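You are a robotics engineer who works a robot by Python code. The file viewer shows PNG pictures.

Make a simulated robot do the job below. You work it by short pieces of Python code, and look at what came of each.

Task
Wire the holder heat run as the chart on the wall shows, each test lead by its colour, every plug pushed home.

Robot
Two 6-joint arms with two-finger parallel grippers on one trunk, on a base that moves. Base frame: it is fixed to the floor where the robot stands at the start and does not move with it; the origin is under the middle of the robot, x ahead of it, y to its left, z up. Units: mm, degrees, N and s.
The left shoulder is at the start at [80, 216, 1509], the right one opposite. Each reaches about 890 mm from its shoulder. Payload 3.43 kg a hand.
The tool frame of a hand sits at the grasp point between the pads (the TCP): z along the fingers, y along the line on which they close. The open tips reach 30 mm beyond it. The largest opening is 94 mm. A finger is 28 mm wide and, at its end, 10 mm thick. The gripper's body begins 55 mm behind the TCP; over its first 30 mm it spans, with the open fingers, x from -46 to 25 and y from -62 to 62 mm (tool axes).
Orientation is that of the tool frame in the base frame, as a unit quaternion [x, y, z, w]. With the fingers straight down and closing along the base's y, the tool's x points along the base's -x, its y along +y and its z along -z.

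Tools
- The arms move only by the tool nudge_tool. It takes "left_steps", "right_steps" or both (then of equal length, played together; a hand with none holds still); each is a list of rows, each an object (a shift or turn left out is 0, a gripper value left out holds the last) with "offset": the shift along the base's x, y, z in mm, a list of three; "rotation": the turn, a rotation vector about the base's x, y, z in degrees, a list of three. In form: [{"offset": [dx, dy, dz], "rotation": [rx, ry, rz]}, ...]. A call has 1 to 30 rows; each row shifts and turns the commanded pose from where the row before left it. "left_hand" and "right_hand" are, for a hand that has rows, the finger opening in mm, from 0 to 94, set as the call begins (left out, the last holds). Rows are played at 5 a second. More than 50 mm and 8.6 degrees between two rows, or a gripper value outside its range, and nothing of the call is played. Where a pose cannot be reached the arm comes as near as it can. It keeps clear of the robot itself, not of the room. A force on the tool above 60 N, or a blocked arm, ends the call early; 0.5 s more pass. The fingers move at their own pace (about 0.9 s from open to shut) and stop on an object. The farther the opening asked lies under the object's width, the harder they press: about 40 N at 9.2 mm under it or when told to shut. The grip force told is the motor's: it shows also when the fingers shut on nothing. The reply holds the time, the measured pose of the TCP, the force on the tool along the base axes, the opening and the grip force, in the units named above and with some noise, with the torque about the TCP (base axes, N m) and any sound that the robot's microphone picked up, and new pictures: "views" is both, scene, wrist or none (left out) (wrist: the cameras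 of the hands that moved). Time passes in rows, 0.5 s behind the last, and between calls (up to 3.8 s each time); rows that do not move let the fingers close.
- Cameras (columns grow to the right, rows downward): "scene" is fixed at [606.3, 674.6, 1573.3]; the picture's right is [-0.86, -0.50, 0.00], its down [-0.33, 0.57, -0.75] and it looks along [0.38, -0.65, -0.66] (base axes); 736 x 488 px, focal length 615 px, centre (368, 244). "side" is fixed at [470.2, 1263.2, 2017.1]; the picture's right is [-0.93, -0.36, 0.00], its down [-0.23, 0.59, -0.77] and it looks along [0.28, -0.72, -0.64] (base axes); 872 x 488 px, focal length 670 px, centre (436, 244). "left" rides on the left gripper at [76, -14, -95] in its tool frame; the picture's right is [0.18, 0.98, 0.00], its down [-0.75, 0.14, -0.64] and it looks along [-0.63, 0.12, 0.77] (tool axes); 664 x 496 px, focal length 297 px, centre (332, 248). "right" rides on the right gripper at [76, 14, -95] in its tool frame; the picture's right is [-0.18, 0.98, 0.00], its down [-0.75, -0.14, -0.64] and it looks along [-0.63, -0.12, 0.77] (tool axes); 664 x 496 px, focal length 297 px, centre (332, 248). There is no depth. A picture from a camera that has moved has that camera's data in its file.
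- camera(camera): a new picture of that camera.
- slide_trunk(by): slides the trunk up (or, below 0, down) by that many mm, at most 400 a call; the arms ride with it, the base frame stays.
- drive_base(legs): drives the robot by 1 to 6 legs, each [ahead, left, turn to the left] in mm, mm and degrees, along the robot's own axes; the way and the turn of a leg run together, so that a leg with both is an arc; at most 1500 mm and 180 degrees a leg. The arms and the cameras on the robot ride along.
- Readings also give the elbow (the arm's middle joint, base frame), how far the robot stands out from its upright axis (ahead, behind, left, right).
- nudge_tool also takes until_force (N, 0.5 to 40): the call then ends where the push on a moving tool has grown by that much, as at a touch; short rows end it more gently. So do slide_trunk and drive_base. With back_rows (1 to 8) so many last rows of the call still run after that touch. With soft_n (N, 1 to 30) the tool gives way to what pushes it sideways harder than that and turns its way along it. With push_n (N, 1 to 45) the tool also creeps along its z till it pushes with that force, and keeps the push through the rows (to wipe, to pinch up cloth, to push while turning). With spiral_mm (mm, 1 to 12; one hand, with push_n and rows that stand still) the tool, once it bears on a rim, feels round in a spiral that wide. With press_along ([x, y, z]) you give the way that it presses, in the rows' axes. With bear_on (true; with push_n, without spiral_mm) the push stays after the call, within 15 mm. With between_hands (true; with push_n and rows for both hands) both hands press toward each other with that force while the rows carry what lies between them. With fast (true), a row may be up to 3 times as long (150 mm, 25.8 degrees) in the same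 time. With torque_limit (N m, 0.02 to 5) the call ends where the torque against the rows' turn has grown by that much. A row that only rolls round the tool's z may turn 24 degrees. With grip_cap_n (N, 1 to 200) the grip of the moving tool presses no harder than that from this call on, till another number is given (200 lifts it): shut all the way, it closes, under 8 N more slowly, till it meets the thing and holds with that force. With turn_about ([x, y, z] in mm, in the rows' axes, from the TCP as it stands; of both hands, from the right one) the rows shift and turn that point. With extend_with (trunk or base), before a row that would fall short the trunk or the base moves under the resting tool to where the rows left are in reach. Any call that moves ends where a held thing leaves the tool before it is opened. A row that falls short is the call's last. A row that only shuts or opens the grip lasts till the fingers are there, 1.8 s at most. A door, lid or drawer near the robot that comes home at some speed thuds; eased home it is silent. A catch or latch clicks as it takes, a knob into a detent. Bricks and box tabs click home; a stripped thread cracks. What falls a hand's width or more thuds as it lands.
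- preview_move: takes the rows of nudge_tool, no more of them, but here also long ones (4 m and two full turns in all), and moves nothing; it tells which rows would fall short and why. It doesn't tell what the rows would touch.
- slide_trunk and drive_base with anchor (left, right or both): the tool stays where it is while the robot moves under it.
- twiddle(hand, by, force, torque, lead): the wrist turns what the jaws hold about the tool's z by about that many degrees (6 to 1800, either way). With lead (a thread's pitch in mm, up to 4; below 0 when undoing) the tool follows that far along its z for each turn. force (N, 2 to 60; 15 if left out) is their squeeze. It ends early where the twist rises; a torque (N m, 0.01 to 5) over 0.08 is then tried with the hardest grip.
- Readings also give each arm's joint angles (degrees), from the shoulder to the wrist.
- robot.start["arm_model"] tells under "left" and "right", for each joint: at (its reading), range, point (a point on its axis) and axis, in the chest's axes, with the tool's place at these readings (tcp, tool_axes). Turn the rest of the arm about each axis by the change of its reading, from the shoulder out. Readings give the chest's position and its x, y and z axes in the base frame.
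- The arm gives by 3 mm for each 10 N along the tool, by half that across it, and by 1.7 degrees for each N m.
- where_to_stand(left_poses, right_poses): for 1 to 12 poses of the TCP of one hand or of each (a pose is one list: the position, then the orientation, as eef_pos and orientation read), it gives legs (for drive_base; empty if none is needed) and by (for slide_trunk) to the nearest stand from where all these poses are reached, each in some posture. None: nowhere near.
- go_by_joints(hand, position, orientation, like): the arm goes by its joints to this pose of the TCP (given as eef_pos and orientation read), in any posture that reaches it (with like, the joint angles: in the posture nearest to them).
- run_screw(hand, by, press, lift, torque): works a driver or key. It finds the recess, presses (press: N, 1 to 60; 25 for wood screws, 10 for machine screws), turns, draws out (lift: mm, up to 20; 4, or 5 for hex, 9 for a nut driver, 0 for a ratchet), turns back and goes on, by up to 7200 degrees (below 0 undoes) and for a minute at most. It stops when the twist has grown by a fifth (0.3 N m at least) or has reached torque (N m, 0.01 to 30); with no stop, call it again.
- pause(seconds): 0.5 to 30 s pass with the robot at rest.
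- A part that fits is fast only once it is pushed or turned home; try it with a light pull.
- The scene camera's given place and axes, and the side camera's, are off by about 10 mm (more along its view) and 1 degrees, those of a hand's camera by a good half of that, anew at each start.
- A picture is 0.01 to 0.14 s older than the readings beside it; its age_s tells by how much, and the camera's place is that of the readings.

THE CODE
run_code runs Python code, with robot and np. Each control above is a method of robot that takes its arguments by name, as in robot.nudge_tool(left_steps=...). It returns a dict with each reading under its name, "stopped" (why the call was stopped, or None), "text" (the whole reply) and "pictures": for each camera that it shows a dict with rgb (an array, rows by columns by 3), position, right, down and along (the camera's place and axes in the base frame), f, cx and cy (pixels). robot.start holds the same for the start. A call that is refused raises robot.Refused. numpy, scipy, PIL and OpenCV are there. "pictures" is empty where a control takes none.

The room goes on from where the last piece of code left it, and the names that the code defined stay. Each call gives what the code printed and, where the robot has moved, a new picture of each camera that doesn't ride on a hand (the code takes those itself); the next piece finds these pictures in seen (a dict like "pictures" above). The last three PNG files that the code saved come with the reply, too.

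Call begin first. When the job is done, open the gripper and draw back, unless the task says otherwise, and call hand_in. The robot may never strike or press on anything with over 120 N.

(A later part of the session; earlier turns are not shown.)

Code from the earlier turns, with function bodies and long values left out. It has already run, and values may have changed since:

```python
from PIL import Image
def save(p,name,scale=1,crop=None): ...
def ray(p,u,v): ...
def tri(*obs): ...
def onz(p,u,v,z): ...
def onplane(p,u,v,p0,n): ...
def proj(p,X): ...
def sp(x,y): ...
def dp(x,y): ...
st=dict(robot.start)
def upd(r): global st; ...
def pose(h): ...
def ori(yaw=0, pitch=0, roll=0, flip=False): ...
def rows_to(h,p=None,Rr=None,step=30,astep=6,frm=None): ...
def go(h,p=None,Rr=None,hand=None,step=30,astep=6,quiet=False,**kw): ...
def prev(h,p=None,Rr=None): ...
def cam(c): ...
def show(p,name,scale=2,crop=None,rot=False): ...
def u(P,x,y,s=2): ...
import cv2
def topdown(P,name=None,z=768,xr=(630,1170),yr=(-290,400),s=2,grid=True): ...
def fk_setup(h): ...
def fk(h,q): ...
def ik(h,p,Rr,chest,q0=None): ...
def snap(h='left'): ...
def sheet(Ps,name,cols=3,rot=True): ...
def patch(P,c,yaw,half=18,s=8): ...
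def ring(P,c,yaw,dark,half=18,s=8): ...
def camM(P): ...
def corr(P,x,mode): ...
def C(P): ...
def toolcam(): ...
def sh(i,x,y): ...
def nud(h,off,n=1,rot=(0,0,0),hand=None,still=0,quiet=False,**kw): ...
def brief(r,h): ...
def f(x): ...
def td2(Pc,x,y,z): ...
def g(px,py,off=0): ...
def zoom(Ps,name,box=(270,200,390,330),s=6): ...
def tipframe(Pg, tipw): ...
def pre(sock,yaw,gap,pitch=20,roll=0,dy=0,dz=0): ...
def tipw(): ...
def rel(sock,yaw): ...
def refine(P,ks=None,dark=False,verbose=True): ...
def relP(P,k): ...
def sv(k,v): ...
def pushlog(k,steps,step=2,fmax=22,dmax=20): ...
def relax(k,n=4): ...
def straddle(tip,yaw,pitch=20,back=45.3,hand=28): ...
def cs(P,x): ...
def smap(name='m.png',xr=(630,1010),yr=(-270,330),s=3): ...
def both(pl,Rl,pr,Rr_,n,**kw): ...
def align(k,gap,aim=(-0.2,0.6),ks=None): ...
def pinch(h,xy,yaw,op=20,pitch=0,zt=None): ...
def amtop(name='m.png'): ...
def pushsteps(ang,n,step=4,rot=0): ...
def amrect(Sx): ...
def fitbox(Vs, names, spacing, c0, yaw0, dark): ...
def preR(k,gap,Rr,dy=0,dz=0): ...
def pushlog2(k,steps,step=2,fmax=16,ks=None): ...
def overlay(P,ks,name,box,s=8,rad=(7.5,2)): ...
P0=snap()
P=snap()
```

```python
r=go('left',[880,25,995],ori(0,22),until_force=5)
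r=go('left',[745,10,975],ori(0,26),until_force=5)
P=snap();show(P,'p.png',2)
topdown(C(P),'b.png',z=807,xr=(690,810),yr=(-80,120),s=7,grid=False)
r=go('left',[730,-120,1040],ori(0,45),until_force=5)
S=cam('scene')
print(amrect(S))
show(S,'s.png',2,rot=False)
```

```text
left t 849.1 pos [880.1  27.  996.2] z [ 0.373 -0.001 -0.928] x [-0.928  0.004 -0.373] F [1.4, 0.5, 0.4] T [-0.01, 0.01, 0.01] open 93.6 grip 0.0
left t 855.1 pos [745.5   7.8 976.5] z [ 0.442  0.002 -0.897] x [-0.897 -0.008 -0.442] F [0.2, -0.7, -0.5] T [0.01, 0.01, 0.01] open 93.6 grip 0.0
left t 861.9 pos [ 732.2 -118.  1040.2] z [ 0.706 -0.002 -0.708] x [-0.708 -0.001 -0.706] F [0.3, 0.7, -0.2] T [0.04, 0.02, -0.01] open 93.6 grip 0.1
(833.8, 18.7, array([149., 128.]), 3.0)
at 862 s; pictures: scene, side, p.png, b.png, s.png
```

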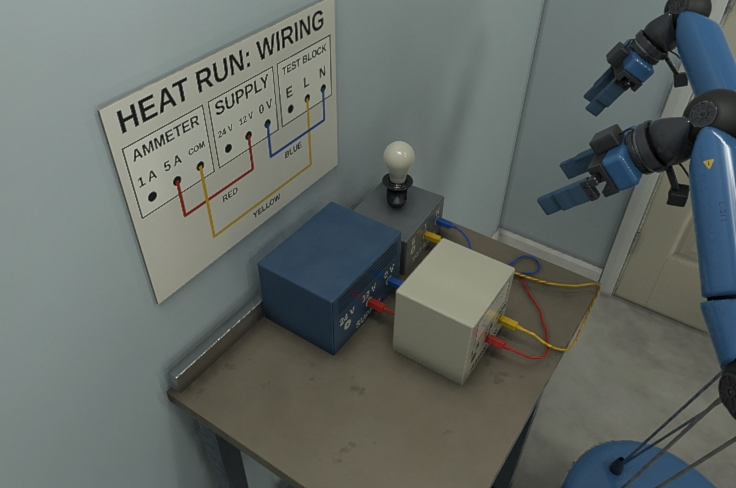

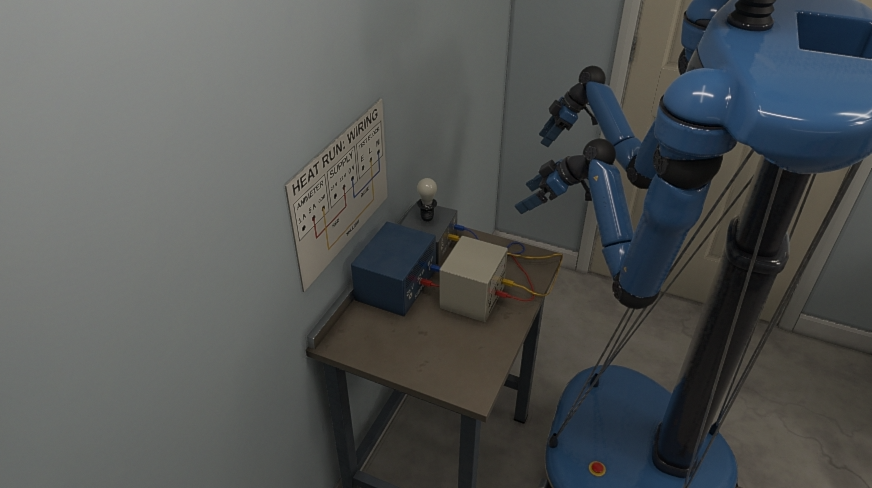

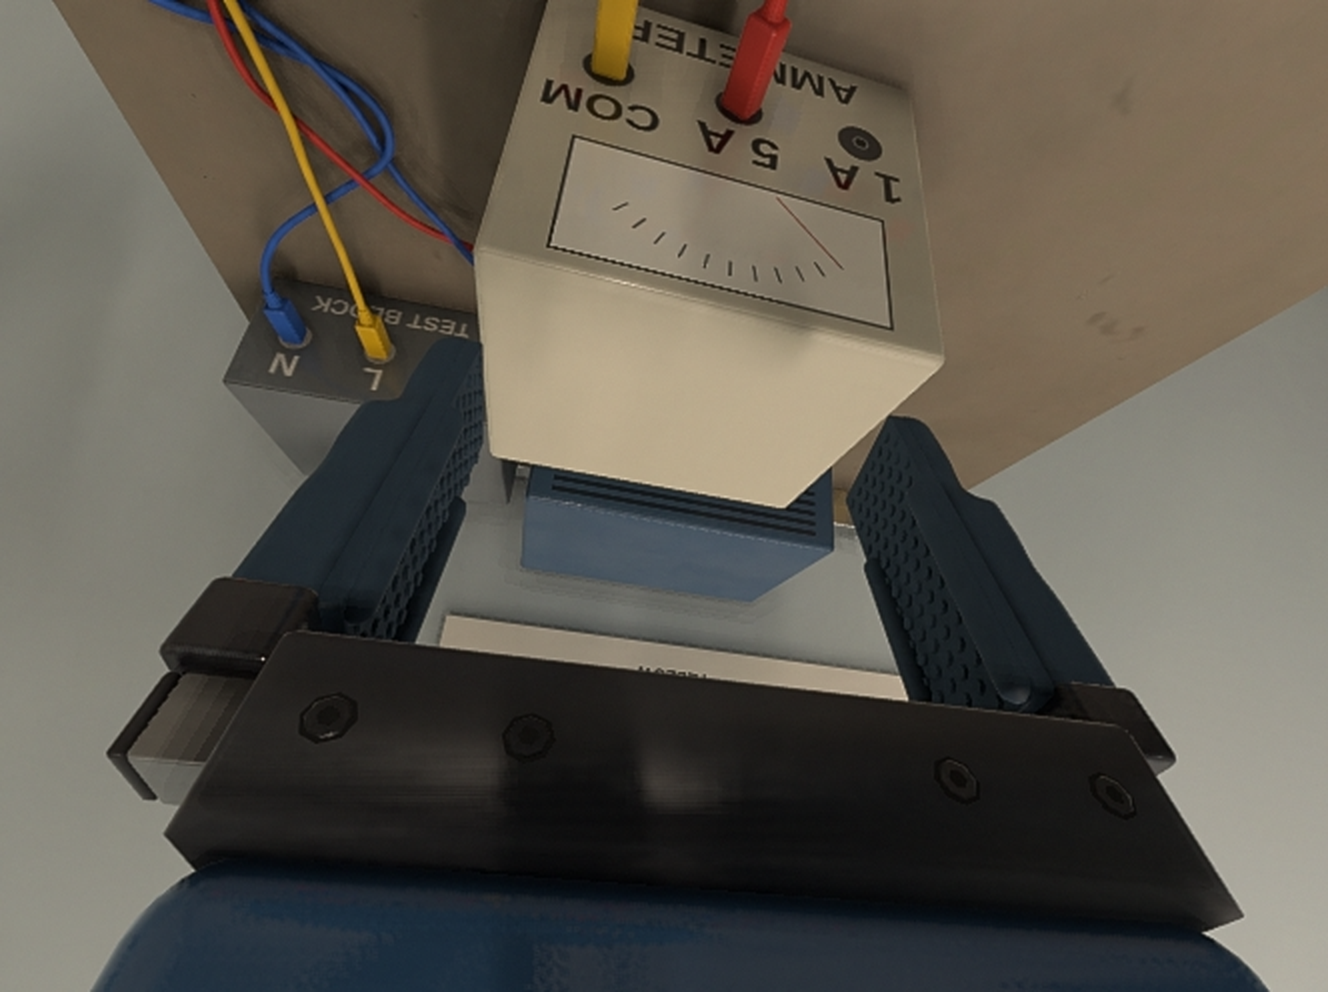

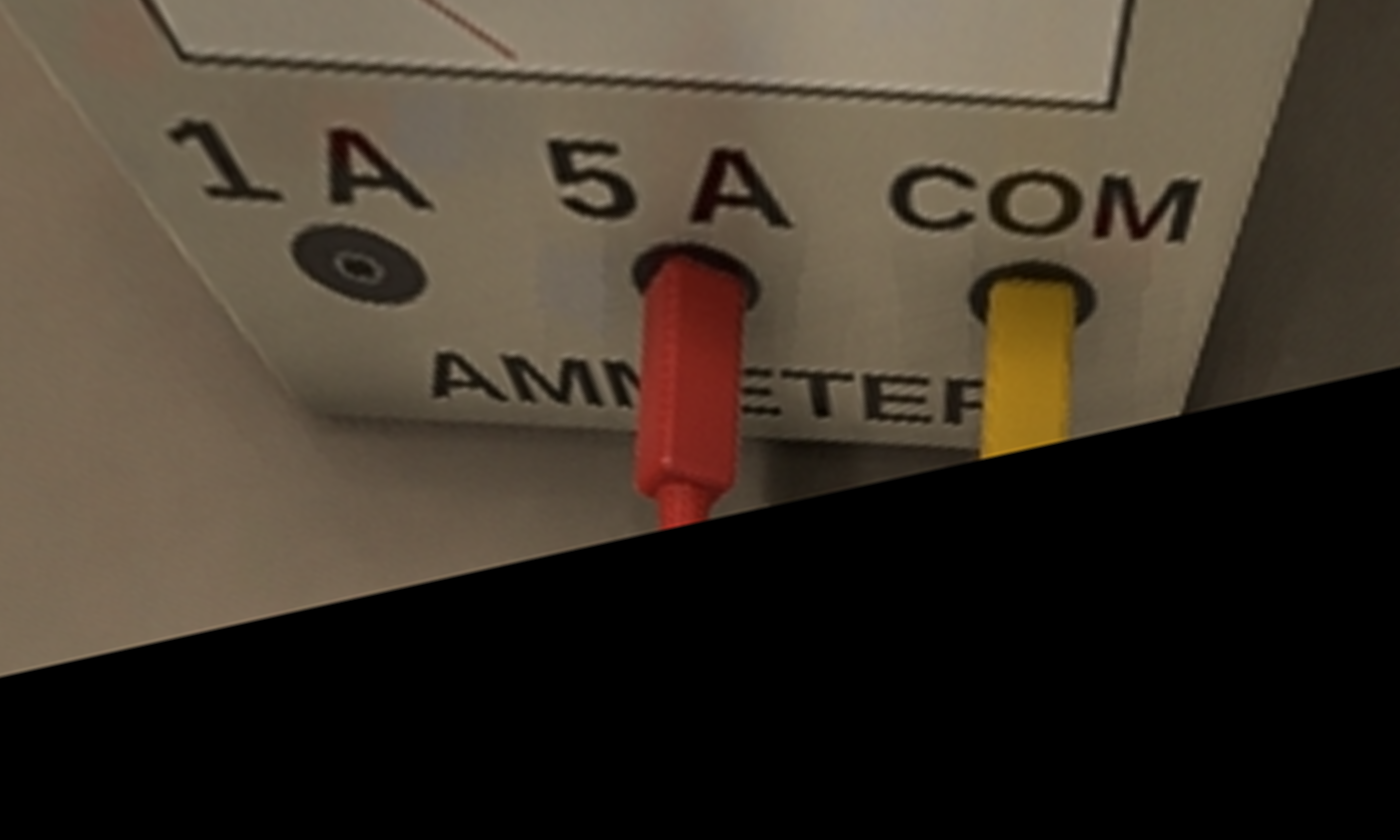

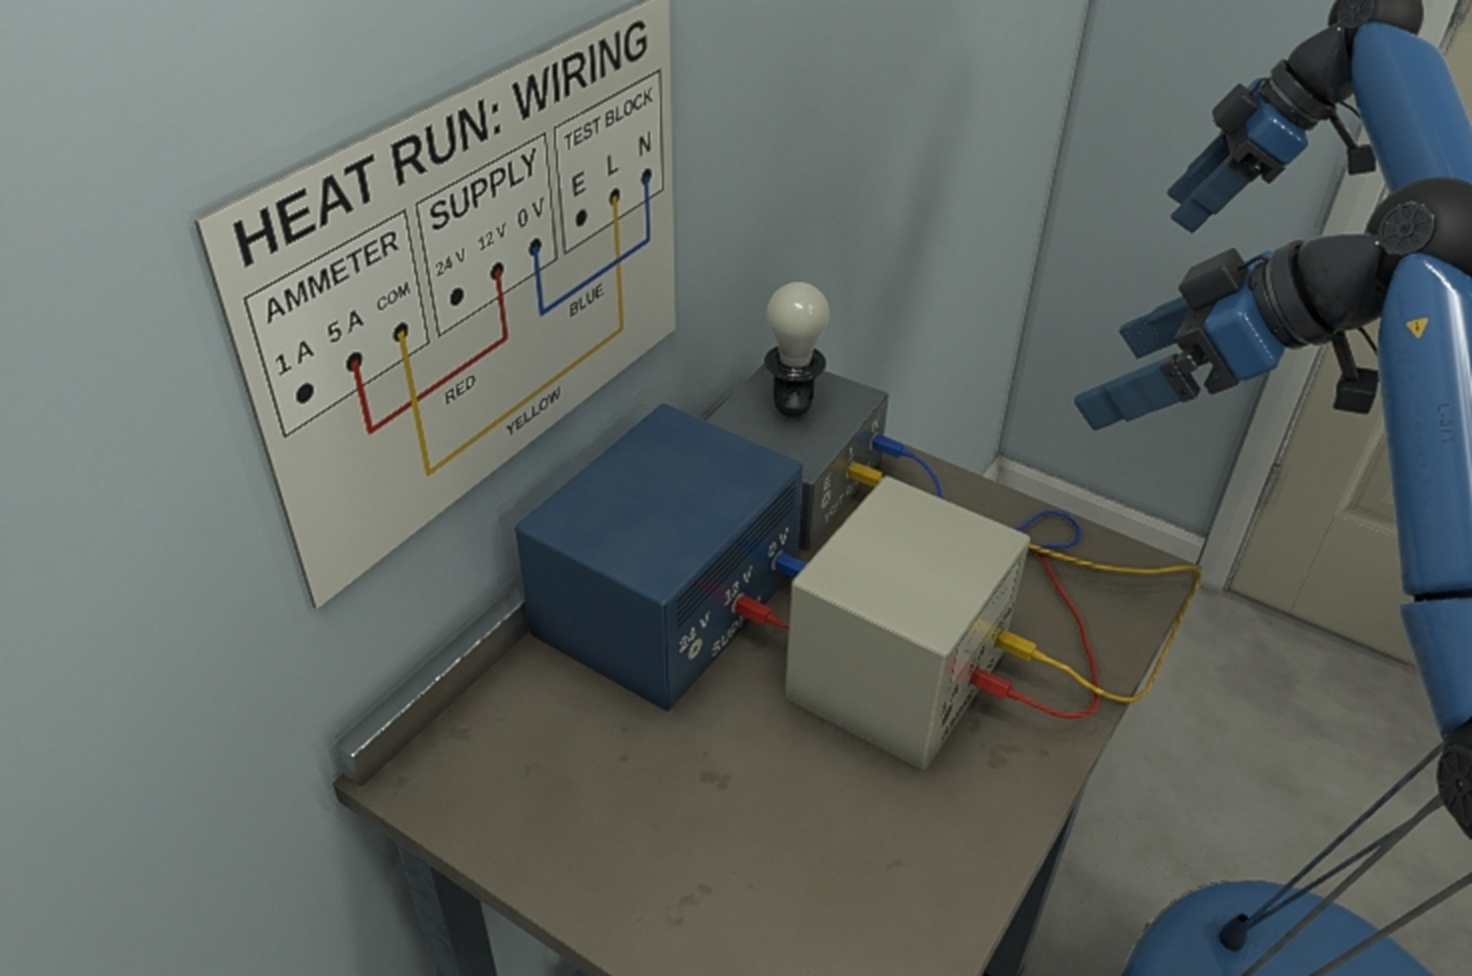

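```python
nud('right',[0,0,0],hand=94,still=3)
r=upd(robot.drive_base(legs=[[-200,0,0]])); print(r['stopped'], r['robot x, y, heading'], r['left_eef_pos'], r['right_eef_pos'], r['left_opening'], r['right_opening'])
r=upd(robot.pause(seconds=3)); print([l for l in r['text'].split('\n') if 'heard' in l])
S=cam('scene');S0=robot.start['pictures']['scene']
a0=amrect(S0);a1=amrect(S);print(a0,a1,np.hypot(a0[0]-a1[0],a0[1]-a1[1]))
A=S0['rgb'][120:488,150:630];B=S['rgb'][120:488,150:630]
Image.fromarray(cv2.resize(np.hstack([A,B]),None,fx=2,fy=2,interpolation=cv2.INTER_CUBIC)).save('cmp.png')
```

```text
right t 863.6 pos [ 780.  -523.3  982.7] z [ 0.47   0.171 -0.866] x [-0.814 -0.295 -0.5  ] F [0.2, -0.1, 0.2] T [0.01, 0.01, 0.01] open 93.9 grip 0.1
   > left_mean force: [0.12, 0.01, 0.18]
   > right_mean force: [0.02, 0.07, 0.15]
None [127.8, -67.6, -0.1] [528.5, -118.2, 1040.6] [576.1, -524.2, 984.0] 93.6 93.9
[]
(867.7, 7.8, array([128., 150.]), 89.3) (833.7, 18.5, array([149., 128.]), 2.9) 35.643933565194516
at 869 s; pictures: scene, side, cmp.png
```

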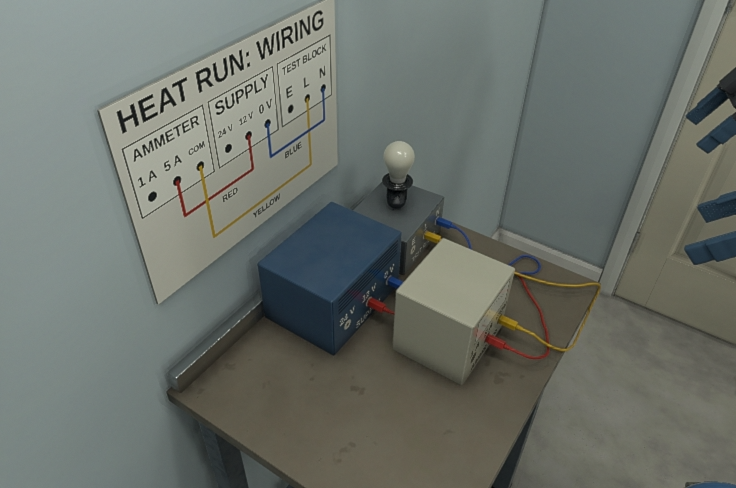

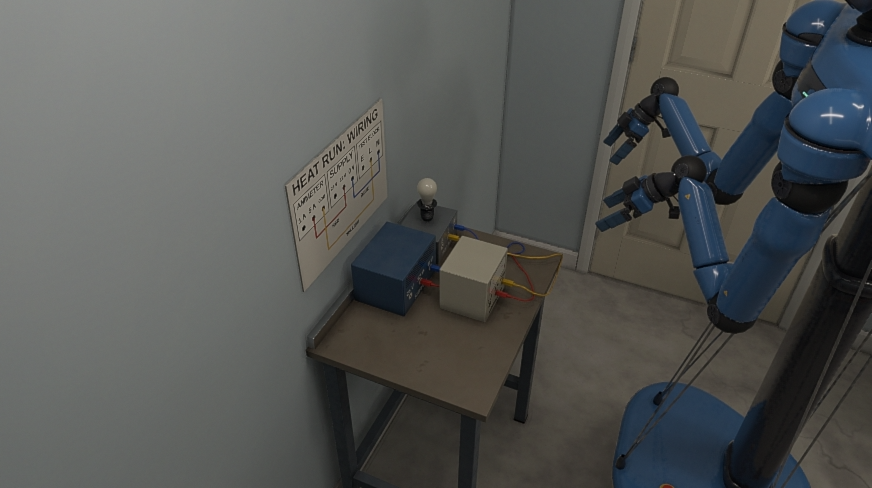

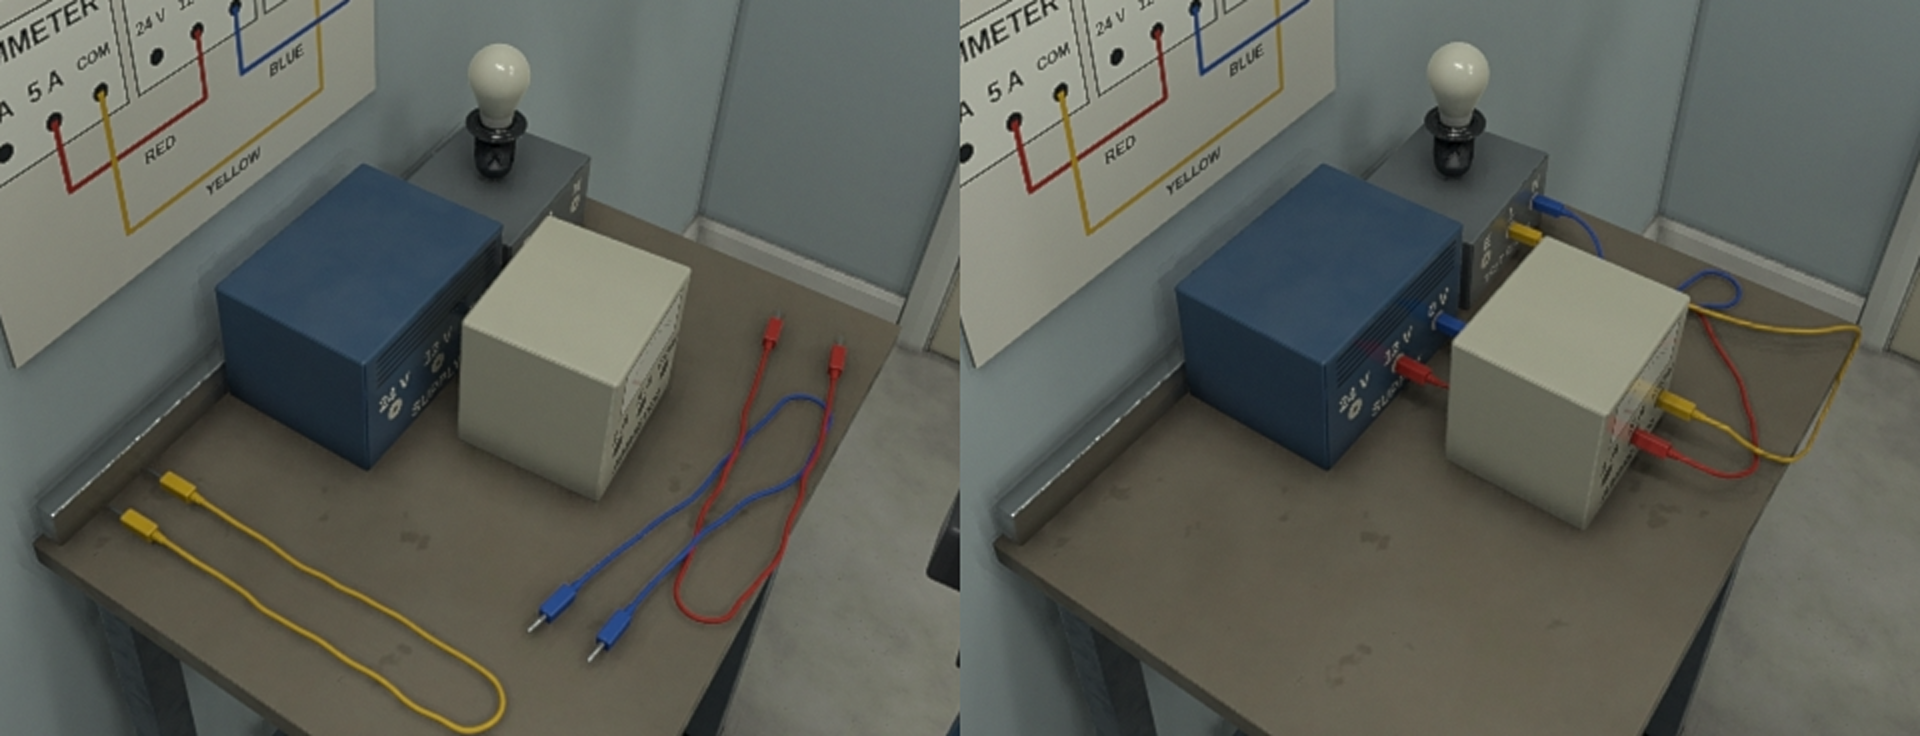

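Request:
hand_in()

```text
Handed in.
```

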